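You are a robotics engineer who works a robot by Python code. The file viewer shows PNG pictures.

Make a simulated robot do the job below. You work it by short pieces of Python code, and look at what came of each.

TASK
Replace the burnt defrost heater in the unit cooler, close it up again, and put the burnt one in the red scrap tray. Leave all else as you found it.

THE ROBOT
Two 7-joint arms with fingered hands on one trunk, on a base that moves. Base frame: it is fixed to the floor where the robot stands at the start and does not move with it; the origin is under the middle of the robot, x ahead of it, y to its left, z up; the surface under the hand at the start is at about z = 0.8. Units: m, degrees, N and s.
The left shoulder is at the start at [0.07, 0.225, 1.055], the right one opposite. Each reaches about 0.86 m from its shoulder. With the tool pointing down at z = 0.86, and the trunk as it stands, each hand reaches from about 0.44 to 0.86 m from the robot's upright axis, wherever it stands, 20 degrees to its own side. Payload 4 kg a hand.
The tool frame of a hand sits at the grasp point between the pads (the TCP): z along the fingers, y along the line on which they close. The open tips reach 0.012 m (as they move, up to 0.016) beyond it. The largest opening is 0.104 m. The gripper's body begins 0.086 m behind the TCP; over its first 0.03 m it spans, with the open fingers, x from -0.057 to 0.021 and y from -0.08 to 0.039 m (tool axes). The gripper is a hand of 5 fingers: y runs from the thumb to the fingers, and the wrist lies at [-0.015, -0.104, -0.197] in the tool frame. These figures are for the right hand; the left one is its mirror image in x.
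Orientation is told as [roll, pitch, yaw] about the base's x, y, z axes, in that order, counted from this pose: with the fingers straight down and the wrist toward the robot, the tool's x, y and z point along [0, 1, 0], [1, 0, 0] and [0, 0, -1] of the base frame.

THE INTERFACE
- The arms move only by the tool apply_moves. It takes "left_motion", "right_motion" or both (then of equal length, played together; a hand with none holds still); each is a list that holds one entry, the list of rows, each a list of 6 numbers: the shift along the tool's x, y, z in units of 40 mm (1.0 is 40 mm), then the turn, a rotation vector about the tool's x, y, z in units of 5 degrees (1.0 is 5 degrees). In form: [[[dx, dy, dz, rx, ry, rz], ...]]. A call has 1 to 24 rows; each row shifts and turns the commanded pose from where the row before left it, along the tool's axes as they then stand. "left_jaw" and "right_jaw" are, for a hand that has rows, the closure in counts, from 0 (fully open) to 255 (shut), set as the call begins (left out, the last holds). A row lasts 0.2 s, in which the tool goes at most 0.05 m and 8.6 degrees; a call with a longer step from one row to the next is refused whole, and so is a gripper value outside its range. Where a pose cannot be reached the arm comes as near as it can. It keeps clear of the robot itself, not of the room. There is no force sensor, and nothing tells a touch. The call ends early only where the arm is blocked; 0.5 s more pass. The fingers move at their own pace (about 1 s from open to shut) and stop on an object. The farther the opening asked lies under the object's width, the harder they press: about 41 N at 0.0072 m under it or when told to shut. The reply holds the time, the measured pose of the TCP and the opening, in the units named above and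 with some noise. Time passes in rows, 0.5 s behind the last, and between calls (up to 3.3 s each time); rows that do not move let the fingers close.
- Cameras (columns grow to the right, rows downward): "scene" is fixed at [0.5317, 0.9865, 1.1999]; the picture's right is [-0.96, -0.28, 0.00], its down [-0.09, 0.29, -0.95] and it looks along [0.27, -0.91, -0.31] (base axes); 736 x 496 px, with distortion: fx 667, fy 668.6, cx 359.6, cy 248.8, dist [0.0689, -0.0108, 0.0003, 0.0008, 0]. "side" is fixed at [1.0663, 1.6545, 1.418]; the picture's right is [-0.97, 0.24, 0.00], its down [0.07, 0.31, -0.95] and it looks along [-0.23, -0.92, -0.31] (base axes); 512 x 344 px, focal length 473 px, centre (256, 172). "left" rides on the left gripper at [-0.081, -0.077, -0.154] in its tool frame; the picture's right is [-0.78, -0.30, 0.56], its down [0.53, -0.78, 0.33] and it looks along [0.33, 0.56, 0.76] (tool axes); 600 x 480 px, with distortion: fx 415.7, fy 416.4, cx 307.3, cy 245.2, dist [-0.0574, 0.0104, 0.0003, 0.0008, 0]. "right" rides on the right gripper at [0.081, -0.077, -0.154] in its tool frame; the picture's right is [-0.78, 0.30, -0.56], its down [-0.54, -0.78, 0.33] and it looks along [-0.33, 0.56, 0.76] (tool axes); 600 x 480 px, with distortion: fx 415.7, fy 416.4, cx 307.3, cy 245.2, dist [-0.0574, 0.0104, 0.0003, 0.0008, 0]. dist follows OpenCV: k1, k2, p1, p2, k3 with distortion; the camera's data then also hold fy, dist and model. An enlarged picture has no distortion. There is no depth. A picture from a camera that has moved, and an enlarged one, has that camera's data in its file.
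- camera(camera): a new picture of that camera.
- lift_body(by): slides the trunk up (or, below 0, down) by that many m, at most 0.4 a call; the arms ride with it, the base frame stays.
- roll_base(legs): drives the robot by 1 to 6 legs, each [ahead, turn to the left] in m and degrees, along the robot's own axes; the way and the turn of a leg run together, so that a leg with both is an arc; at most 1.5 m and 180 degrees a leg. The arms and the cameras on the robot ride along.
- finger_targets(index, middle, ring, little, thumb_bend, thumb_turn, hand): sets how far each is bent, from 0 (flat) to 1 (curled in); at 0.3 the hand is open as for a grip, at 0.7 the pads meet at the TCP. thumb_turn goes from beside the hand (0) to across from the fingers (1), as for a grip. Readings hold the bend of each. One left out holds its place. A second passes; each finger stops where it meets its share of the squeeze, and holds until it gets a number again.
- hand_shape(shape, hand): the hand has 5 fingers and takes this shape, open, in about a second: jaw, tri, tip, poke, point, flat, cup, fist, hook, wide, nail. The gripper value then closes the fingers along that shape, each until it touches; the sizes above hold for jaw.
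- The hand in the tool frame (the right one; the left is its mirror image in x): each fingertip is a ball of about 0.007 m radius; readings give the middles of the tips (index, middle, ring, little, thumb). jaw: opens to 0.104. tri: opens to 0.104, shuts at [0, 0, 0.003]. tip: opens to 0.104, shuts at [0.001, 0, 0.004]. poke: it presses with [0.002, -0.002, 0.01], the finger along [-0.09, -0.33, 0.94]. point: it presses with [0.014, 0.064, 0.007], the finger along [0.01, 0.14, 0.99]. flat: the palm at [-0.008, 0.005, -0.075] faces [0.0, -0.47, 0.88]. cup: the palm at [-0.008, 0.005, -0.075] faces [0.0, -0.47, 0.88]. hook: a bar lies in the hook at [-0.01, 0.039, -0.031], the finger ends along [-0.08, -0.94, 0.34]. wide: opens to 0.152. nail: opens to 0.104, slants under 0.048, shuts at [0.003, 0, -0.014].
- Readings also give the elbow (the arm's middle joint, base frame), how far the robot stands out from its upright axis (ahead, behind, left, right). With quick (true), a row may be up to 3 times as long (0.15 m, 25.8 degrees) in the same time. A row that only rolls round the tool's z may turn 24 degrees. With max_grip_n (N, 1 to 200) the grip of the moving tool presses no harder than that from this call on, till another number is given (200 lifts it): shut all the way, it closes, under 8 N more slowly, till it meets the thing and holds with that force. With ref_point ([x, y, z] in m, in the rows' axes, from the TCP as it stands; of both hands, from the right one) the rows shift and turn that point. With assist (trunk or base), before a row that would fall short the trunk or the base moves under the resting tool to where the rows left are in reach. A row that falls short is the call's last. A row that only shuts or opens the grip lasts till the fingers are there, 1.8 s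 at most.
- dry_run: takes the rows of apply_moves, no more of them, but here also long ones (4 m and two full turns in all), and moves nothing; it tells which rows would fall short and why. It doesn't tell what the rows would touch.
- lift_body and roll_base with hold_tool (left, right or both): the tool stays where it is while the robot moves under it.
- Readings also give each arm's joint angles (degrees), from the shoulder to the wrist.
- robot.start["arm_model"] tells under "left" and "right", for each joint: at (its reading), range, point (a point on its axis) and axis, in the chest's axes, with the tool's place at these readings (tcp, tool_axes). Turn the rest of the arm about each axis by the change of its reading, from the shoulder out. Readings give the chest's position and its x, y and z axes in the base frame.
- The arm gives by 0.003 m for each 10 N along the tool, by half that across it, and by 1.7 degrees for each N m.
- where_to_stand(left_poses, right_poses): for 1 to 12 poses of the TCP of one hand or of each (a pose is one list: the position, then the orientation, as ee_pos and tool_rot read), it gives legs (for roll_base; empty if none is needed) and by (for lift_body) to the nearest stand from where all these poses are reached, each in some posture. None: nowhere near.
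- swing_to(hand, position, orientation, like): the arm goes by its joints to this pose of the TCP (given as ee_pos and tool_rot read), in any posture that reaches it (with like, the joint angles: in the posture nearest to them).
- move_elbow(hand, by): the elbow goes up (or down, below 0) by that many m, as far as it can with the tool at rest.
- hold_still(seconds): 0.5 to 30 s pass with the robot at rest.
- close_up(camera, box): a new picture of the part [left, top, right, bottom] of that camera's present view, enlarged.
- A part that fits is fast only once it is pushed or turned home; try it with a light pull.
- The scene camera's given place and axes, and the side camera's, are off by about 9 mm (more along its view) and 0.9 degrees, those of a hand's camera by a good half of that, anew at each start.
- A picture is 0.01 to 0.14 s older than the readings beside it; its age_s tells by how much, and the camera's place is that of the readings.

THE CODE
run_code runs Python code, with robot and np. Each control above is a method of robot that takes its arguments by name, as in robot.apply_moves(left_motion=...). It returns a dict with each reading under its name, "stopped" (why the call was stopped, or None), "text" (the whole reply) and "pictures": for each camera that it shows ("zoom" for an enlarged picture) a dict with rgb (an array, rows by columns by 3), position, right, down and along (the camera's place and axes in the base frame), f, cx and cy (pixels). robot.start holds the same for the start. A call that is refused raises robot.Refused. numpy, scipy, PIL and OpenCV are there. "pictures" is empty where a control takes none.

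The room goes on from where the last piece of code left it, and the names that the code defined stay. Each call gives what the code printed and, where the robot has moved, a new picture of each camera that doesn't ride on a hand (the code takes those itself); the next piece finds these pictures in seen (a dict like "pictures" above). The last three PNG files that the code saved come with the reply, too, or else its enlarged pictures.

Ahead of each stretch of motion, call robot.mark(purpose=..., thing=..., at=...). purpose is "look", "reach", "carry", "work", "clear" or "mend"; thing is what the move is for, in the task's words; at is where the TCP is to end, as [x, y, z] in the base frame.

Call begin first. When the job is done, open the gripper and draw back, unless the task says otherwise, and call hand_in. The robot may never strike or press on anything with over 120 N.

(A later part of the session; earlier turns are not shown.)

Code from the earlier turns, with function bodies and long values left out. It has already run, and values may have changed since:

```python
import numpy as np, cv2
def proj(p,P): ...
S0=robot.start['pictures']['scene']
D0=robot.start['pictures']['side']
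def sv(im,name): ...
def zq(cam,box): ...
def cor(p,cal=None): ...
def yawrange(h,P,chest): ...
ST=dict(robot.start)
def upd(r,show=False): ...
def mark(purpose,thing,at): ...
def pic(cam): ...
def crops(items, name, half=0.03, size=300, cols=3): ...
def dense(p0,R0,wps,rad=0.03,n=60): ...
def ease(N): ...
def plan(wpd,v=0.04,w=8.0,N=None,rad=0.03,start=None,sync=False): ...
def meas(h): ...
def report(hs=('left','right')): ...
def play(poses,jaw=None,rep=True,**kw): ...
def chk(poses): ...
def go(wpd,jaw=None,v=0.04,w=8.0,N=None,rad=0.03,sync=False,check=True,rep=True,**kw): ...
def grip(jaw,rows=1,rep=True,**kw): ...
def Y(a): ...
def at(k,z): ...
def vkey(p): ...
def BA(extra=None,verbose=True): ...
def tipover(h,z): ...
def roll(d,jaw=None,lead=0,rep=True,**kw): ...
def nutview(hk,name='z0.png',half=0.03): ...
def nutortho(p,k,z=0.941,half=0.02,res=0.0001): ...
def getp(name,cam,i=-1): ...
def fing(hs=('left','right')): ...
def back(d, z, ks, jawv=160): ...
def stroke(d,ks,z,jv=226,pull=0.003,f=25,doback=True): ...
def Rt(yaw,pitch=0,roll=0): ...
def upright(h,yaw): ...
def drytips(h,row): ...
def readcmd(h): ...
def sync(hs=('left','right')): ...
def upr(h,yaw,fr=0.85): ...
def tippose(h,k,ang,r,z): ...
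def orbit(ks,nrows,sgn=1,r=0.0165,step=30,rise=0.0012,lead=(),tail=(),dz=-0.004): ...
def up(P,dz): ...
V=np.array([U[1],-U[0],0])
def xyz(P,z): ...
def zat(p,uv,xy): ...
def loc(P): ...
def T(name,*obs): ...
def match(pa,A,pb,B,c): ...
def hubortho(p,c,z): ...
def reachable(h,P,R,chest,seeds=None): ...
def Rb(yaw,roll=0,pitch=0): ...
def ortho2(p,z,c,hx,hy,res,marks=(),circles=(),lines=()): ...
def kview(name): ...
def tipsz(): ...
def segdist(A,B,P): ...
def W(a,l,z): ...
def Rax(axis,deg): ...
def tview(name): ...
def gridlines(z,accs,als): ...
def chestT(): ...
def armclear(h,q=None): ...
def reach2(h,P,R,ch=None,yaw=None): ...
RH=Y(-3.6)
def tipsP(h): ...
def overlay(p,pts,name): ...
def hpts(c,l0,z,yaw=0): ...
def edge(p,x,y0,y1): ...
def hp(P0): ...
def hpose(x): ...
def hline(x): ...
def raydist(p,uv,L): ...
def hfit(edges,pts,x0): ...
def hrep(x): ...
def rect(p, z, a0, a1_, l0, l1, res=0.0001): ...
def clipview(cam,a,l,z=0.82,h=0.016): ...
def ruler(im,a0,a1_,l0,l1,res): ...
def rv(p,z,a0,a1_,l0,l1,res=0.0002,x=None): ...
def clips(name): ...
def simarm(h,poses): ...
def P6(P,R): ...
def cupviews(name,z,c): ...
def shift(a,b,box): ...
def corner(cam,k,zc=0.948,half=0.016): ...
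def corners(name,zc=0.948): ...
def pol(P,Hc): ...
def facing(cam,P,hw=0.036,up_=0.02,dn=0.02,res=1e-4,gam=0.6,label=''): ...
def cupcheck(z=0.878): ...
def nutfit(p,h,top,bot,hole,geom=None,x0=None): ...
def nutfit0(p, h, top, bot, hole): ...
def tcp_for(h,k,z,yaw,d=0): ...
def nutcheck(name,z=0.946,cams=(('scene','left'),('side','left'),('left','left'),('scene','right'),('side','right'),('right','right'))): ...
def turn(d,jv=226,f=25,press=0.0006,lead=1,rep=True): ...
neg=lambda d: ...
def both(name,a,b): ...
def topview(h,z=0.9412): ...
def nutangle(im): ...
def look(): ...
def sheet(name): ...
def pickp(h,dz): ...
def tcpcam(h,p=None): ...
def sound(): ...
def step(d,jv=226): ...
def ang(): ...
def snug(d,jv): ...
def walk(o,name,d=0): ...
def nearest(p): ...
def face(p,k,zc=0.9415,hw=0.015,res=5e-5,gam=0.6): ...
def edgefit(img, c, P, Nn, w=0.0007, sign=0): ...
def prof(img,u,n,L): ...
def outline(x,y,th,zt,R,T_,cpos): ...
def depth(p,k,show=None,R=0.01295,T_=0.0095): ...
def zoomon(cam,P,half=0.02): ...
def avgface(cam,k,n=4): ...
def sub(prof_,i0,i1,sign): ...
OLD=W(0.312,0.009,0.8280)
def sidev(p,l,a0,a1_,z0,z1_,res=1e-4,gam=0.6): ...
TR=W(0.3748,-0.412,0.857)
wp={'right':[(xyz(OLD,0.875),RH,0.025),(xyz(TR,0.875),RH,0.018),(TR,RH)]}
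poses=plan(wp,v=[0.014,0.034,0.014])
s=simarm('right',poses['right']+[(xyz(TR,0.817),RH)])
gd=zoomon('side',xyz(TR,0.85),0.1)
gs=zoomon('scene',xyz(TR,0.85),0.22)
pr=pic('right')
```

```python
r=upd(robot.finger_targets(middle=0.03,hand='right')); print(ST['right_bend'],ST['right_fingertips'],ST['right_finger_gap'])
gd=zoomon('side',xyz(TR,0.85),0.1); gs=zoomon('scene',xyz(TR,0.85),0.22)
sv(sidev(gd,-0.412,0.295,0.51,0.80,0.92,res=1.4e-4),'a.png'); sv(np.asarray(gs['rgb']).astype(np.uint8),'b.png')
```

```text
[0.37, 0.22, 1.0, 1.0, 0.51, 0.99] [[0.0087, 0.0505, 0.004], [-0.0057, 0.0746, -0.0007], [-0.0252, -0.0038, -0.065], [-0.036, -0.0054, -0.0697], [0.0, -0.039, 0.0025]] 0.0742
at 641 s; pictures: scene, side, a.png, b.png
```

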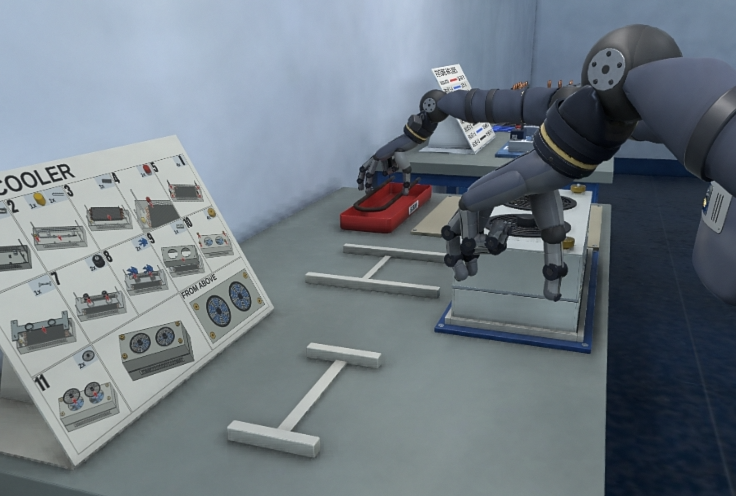

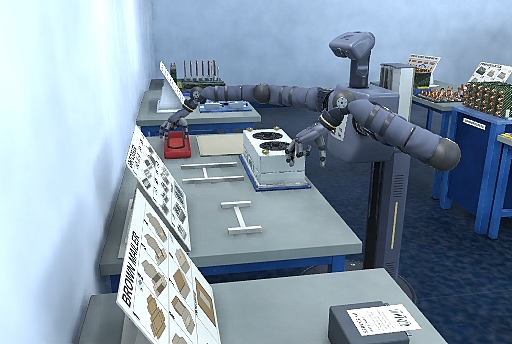

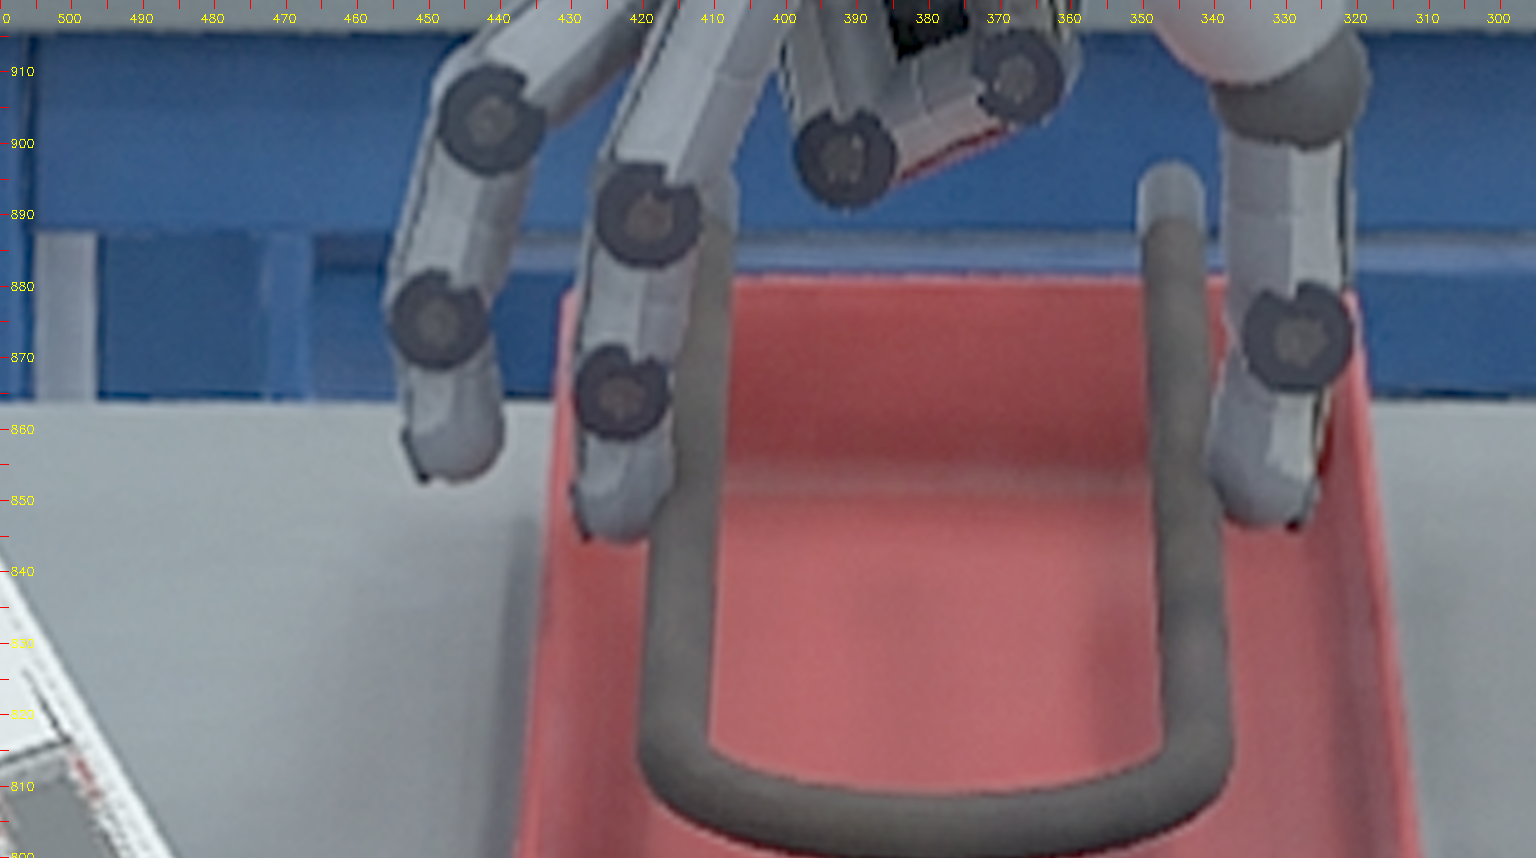

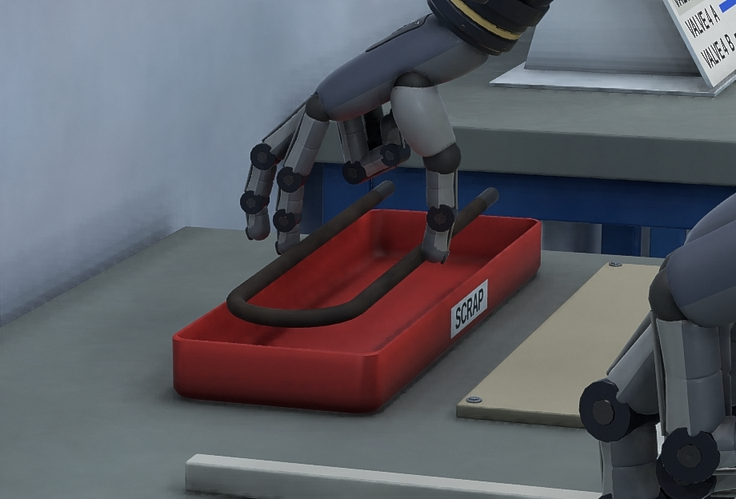

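```python
TR=W(0.3735,-0.412,0.8185)
poses=plan({'right':[(xyz(TR,0.848),RH,0.004),(TR,RH)]},v=0.009)
print(len(poses['right']),play(poses)); print(ST['right_bend'],ST['right_fingertips'])
gd=zoomon('side',xyz(TR,0.84),0.1); gs=zoomon('scene',xyz(TR,0.84),0.22)
sv(sidev(gd,-0.412,0.295,0.51,0.77,0.89,res=1.4e-4),'a.png'); sv(np.asarray(gs['rgb']).astype(np.uint8),'b.png'); pr=pic('right'); sv(np.asarray(pr['rgb']).astype(np.uint8),'h.png')
```

```text
right cmd [ 0.9196 -0.5486  0.8185] [ 0.   0.  -3.6] | err mm [ 0.3 -0.5 -0.1] deg [ 0.   0.2 -0.2] gap 0.0741 q [86.4, 47.8, -95.0, 32.5, 104.5, -48.0, -15.6]
6 True
[0.37, 0.22, 1.0, 1.0, 0.58, 0.99] [[0.0087, 0.0505, 0.004], [-0.0057, 0.0746, -0.0007], [-0.0252, -0.0038, -0.065], [-0.036, -0.0054, -0.0697], [0.0, -0.039, 0.0025]]
at 642 s; pictures: scene, side, a.png, b.png, h.png
```

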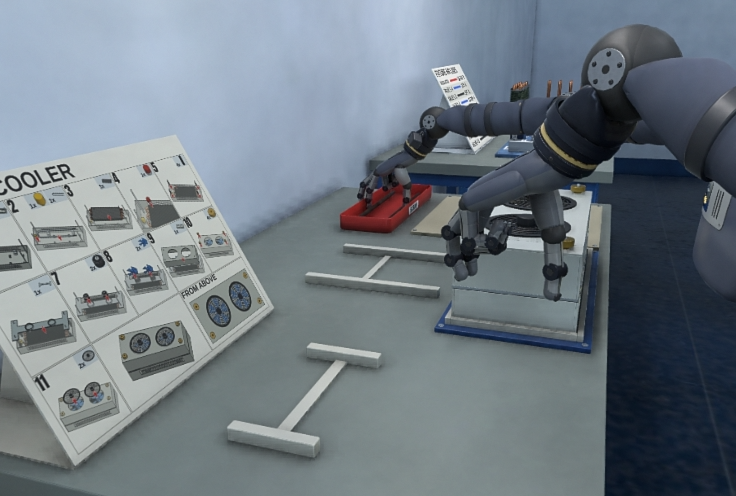

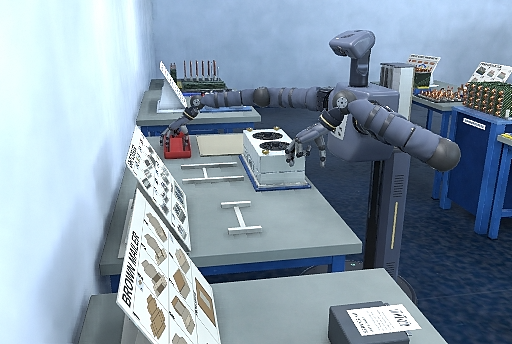

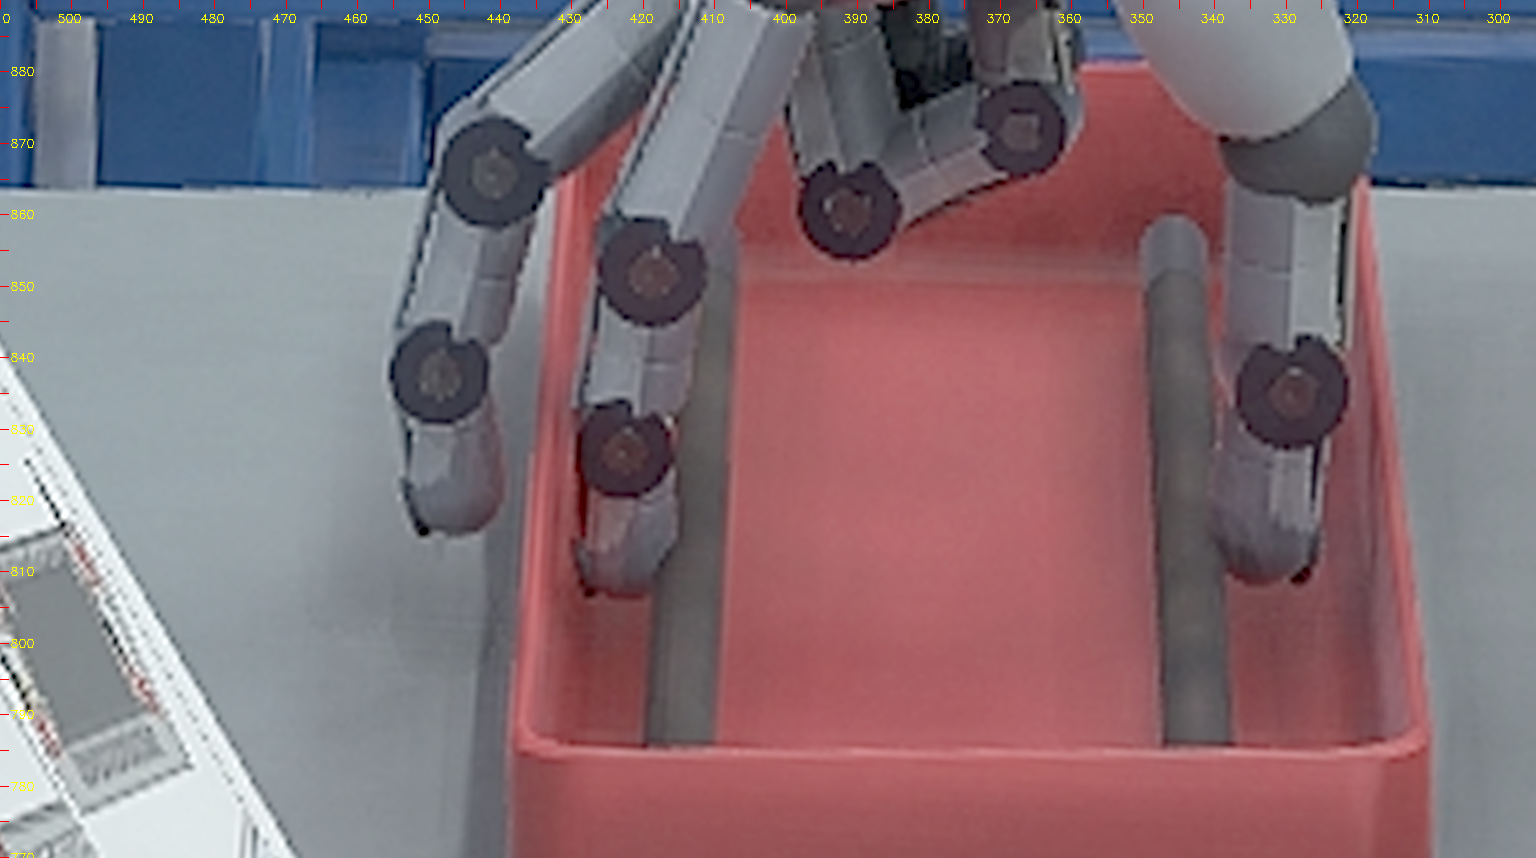

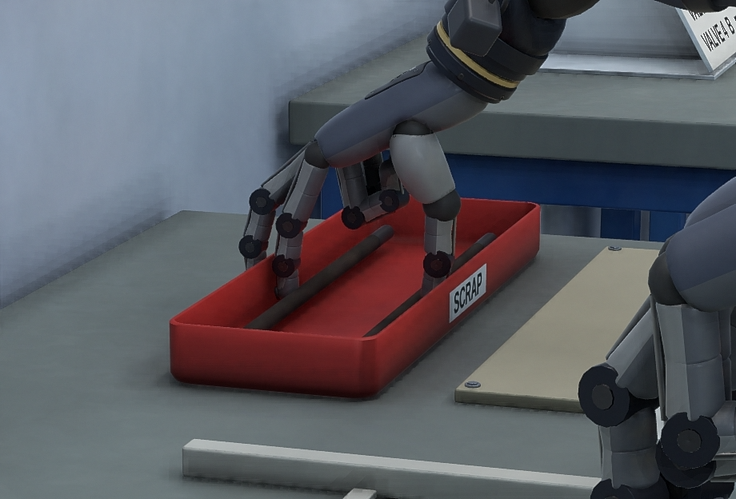

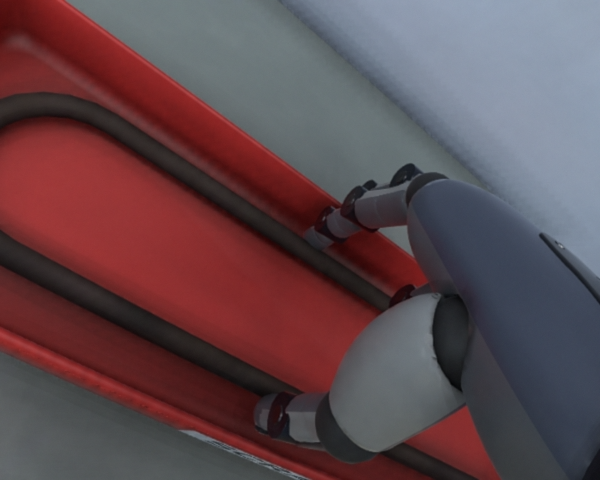

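```python
print(ST['left_bend'],ST['left_fingertips'])
tb=ST['left_bend'][4]; ty=ST['left_fingertips'][4][1]; ib=ST['left_bend'][0]; iy=ST['left_fingertips'][0][1]
tbt=tb+(-0.0440-ty)/0.123; ibt=ib-(0.0507-iy)/0.137; print(tbt,ibt)
tbt=float(np.clip(tbt,0.42,0.45)); ibt=float(np.clip(ibt,0.355,0.37))
mark('clear','burnt heater',xyz(TR,0.93))
r=upd(robot.finger_targets(index=round(ibt,3),thumb_bend=round(tbt,3),hand='right')); print(ST['right_bend'],ST['right_fingertips'],ST['right_finger_gap']); report(['right'])
gd=zoomon('side',xyz(TR,0.84),0.1)
sv(sidev(gd,-0.412,0.295,0.51,0.77,0.89,res=1.4e-4),'a.png'); pr=pic('right'); sv(np.asarray(pr['rgb']).astype(np.uint8),'h.png')
```

```text
[0.39, 0.39, 0.95, 0.96, 0.39, 0.99] [[-0.0094, 0.0476, 0.0033], [0.0095, 0.047, 0.0039], [0.0256, -0.0068, -0.0562], [0.0365, -0.007, -0.0625], [-0.0004, -0.0483, 0.0028]]
0.424959349593496 0.36737226277372265
[0.36, 0.12, 1.0, 1.0, 0.37, 0.98] [[0.0078, 0.0504, 0.0049], [-0.0057, 0.0891, -0.0079], [-0.0252, -0.0038, -0.065], [-0.036, -0.0054, -0.0697], [0.0002, -0.0484, 0.0041]] 0.084
right cmd [ 0.9196 -0.5486  0.8185] [ 0.   0.  -3.6] | err mm [-0.6  0.2  1.5] deg [ 0.   0.3 -0.2] gap 0.084 q [86.6, 47.7, -95.0, 32.2, 104.5, -48.3, -15.7]
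at 643 s; pictures: scene, side, a.png, h.png
```

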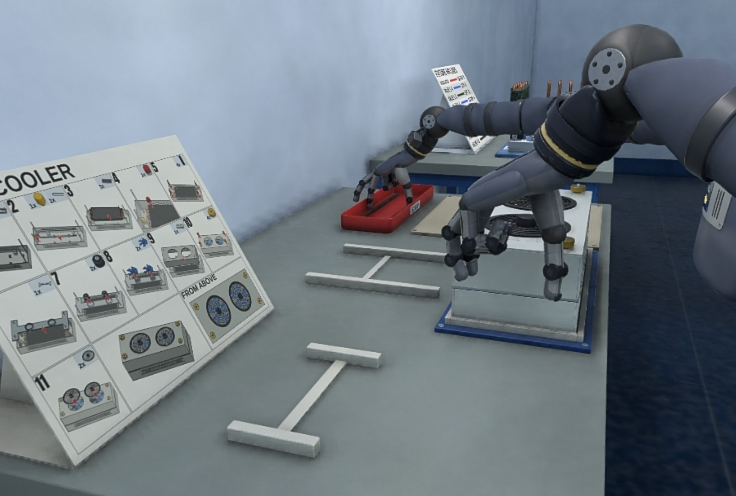

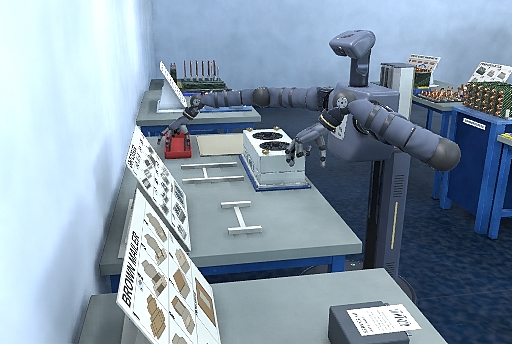

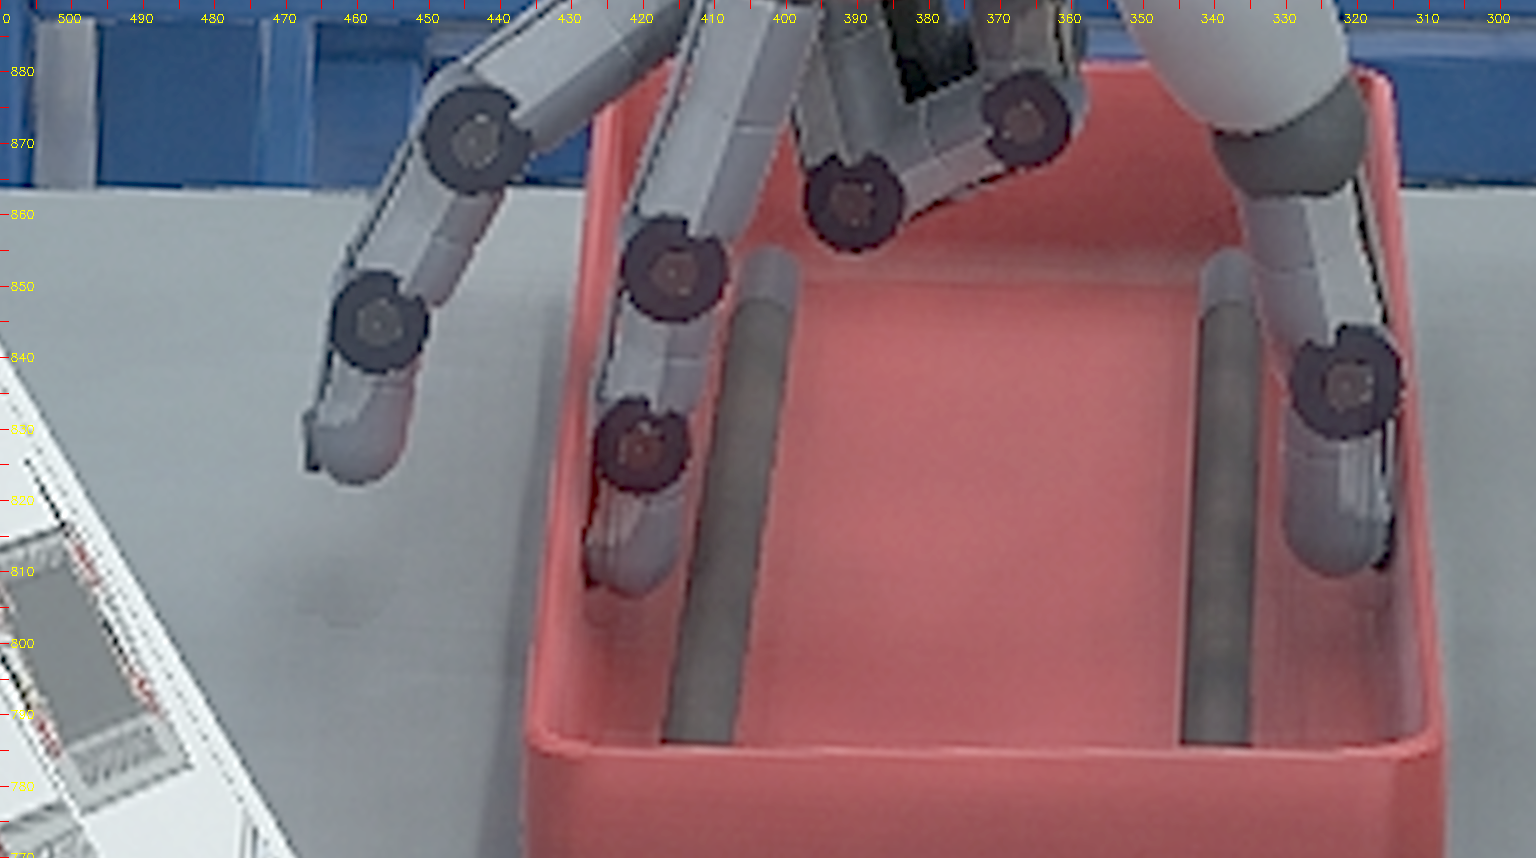

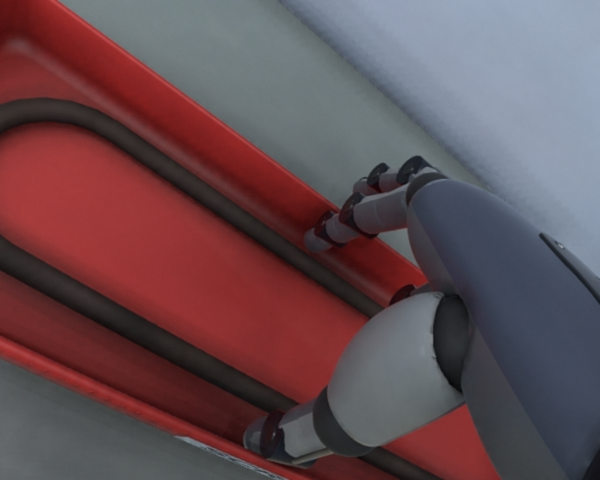

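```python
poses={'right':[(xyz(TR,z),RH) for z in (0.822,0.829,0.839,0.852,0.866,0.876)]}
print(play(poses))
gs=zoomon('scene',xyz(TR,0.84),0.22); sv(np.asarray(gs['rgb']).astype(np.uint8),'b.png'); pr=pic('right'); sv(np.asarray(pr['rgb']).astype(np.uint8),'h.png')
gd=zoomon('side',xyz(TR,0.84),0.1); sv(sidev(gd,-0.412,0.295,0.51,0.75,0.89,res=1.8e-4),'a.png')
```

```text
right cmd [ 0.9196 -0.5486  0.876 ] [ 0.   0.  -3.6] | err mm [-0.9 -1.5  0.2] deg [ 0.   0.2 -0.2] gap 0.088 q [92.5, 48.7, -94.2, 34.0, 101.0, -53.9, -13.6]
True
at 645 s; pictures: scene, side, b.png, h.png, a.png
```

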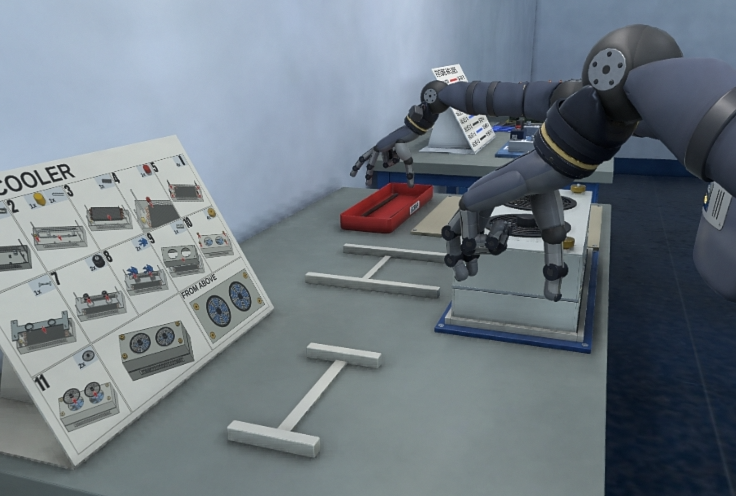

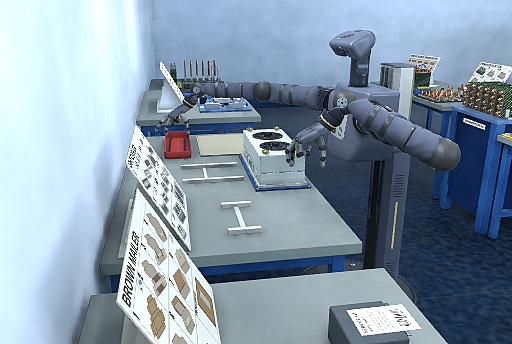

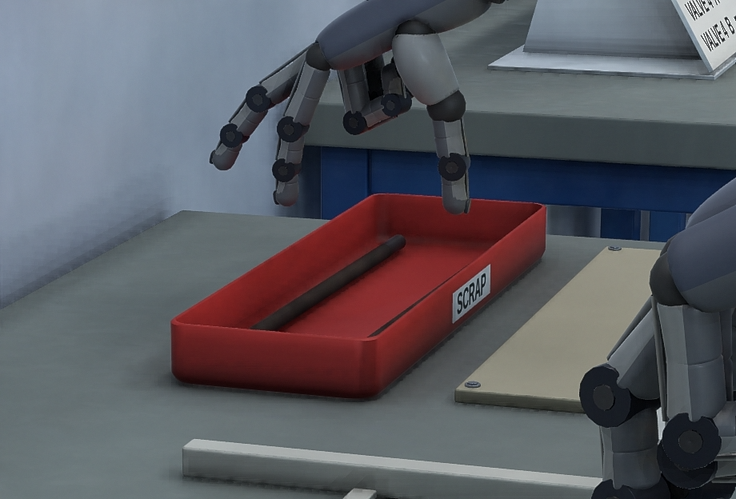

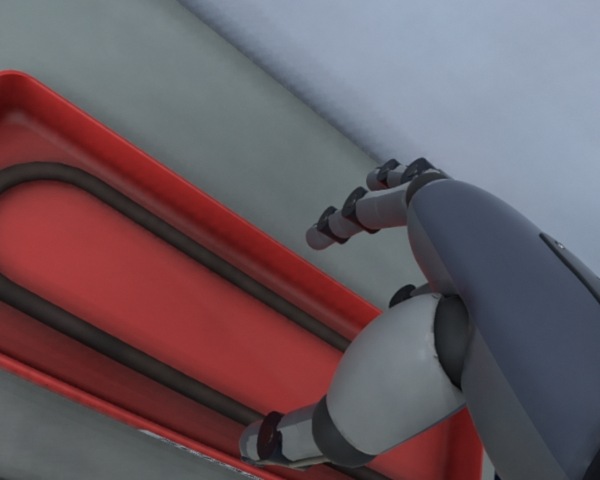

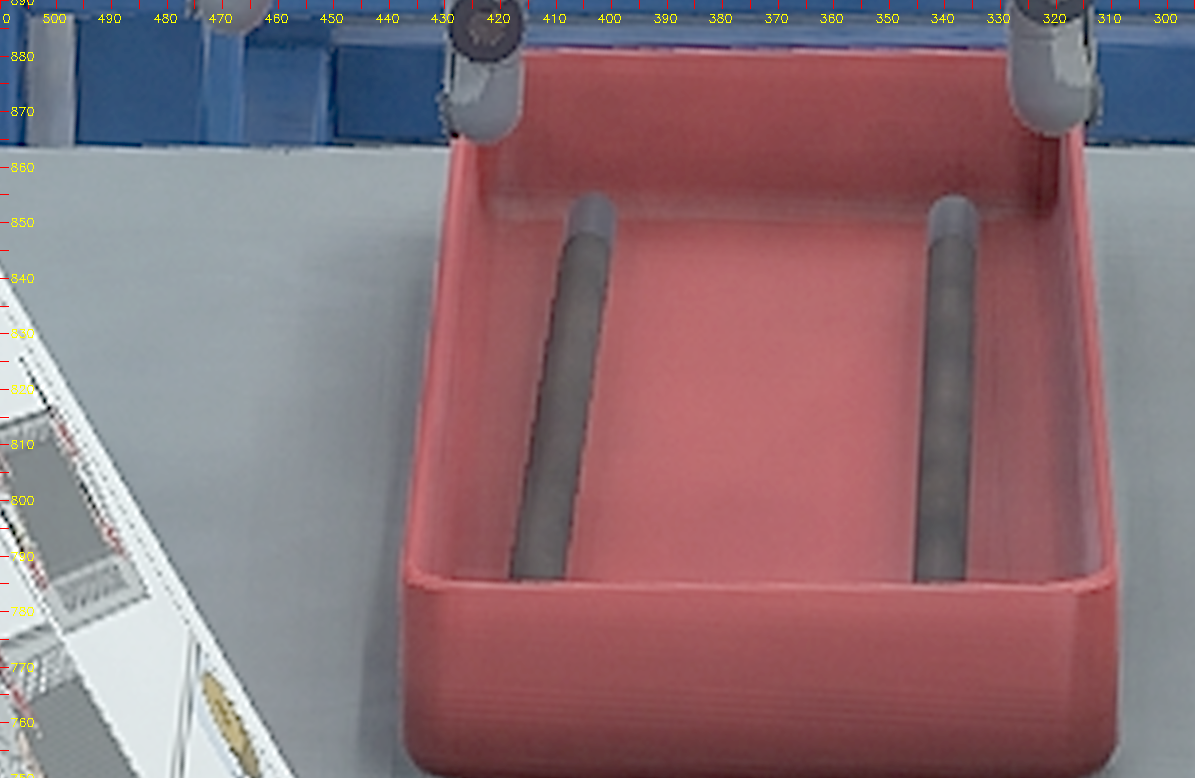

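```python
RREST=np.array([0.60,-0.53,0.98])
mark('clear','burnt heater',RREST)
go({'right':[(np.array([0.87,-0.546,0.95]),Y(2),0.05),(RREST,Y(22))]},{'right':60},v=0.04,w=8)
f1=zq('scene',[280,150,640,393]); f2=zq('side',[140,110,330,238])
sv(np.asarray(f1['rgb']).astype(np.uint8),'a.png'); sv(cv2.resize(np.asarray(f2['rgb']).astype(np.uint8),None,fx=1.6,fy=1.6,interpolation=cv2.INTER_CUBIC),'b.png')
S_=pic('scene'); D_=pic('side')
top=np.hstack([np.asarray(S0['rgb']).astype(np.uint8),np.asarray(S_['rgb']).astype(np.uint8)])
bot=np.hstack([cv2.resize(np.asarray(p['rgb']).astype(np.uint8),(736,496)) for p in (D0,D_)])
sv(np.vstack([top,bot]),'c.png')
```

```text
right cmd [ 0.6  -0.53  0.98] [ 0.  0. 22.] | err mm [-1.6 -1.7 -1.6] deg [-0.1 -0.   0.1] gap 0.0791 q [115.8, 103.7, -88.1, 101.1, 103.8, -83.5, -22.1]
at 648 s; pictures: scene, side, a.png, b.png, c.png
```

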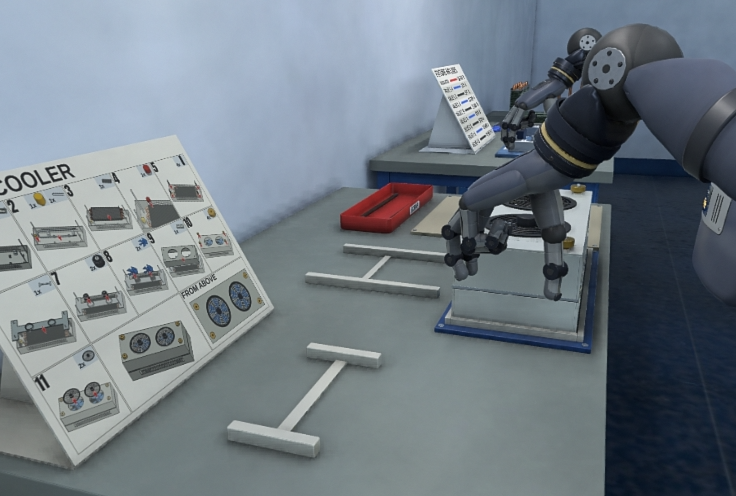

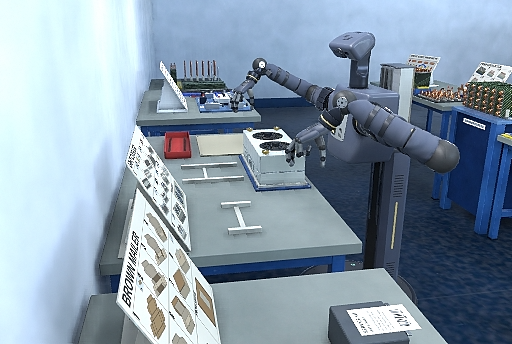

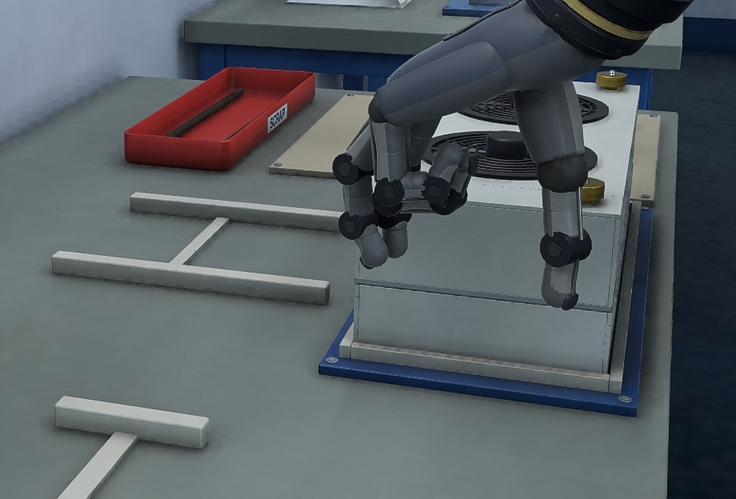

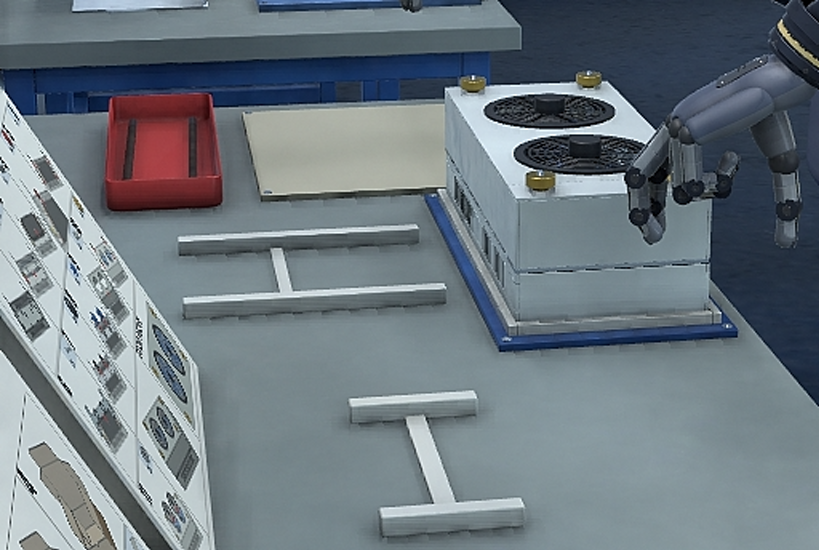

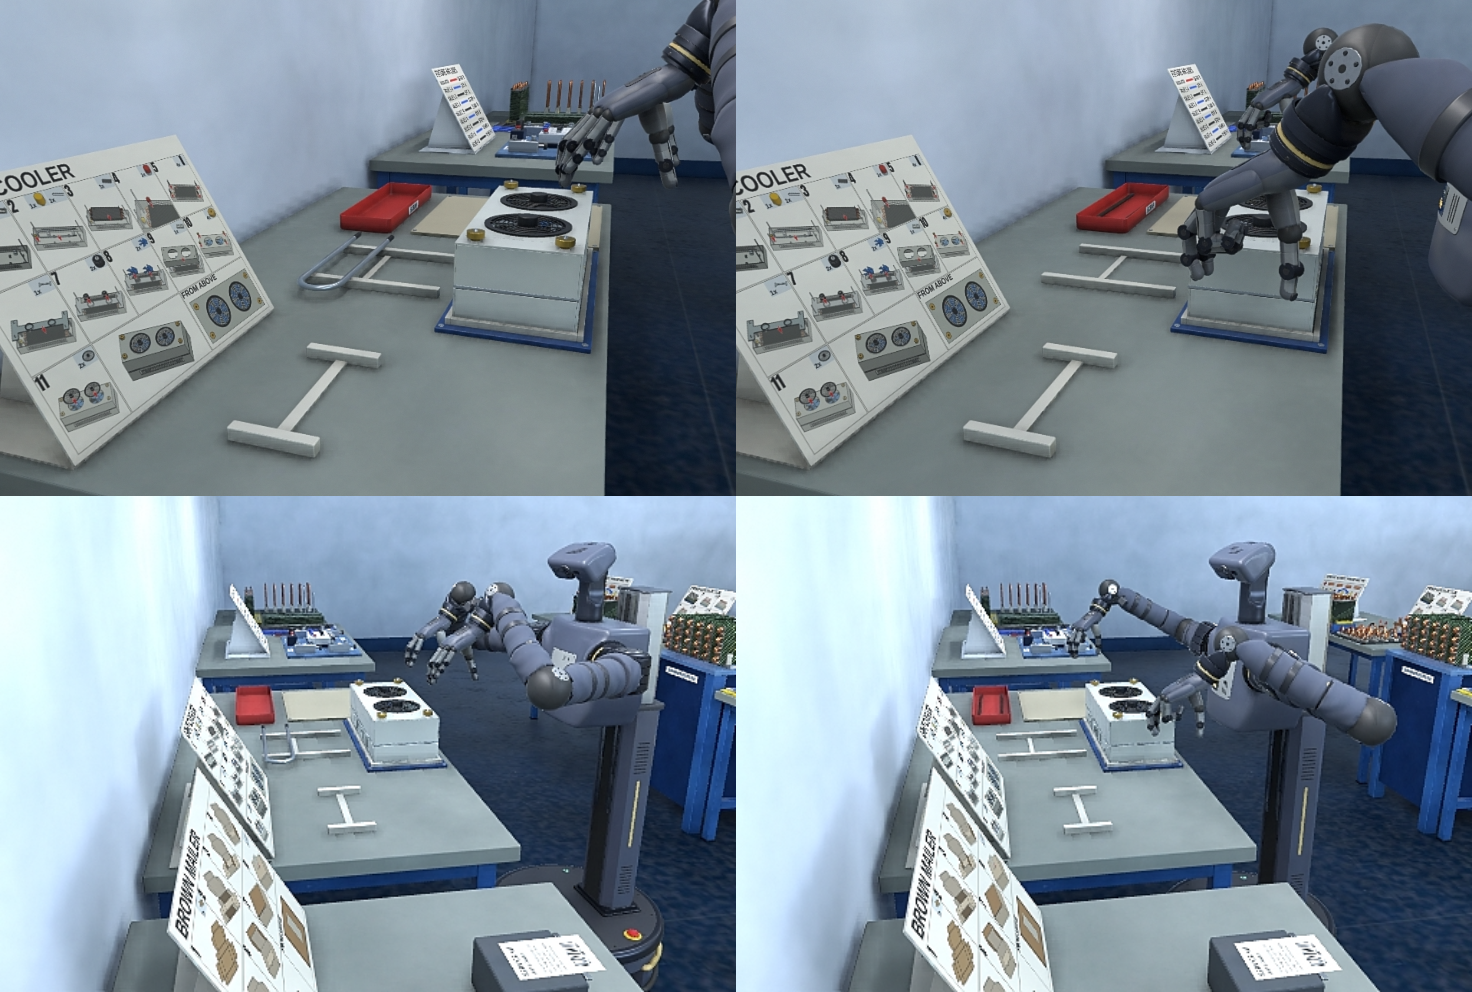

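Request:
hand_in()

```text
Handed in.
```

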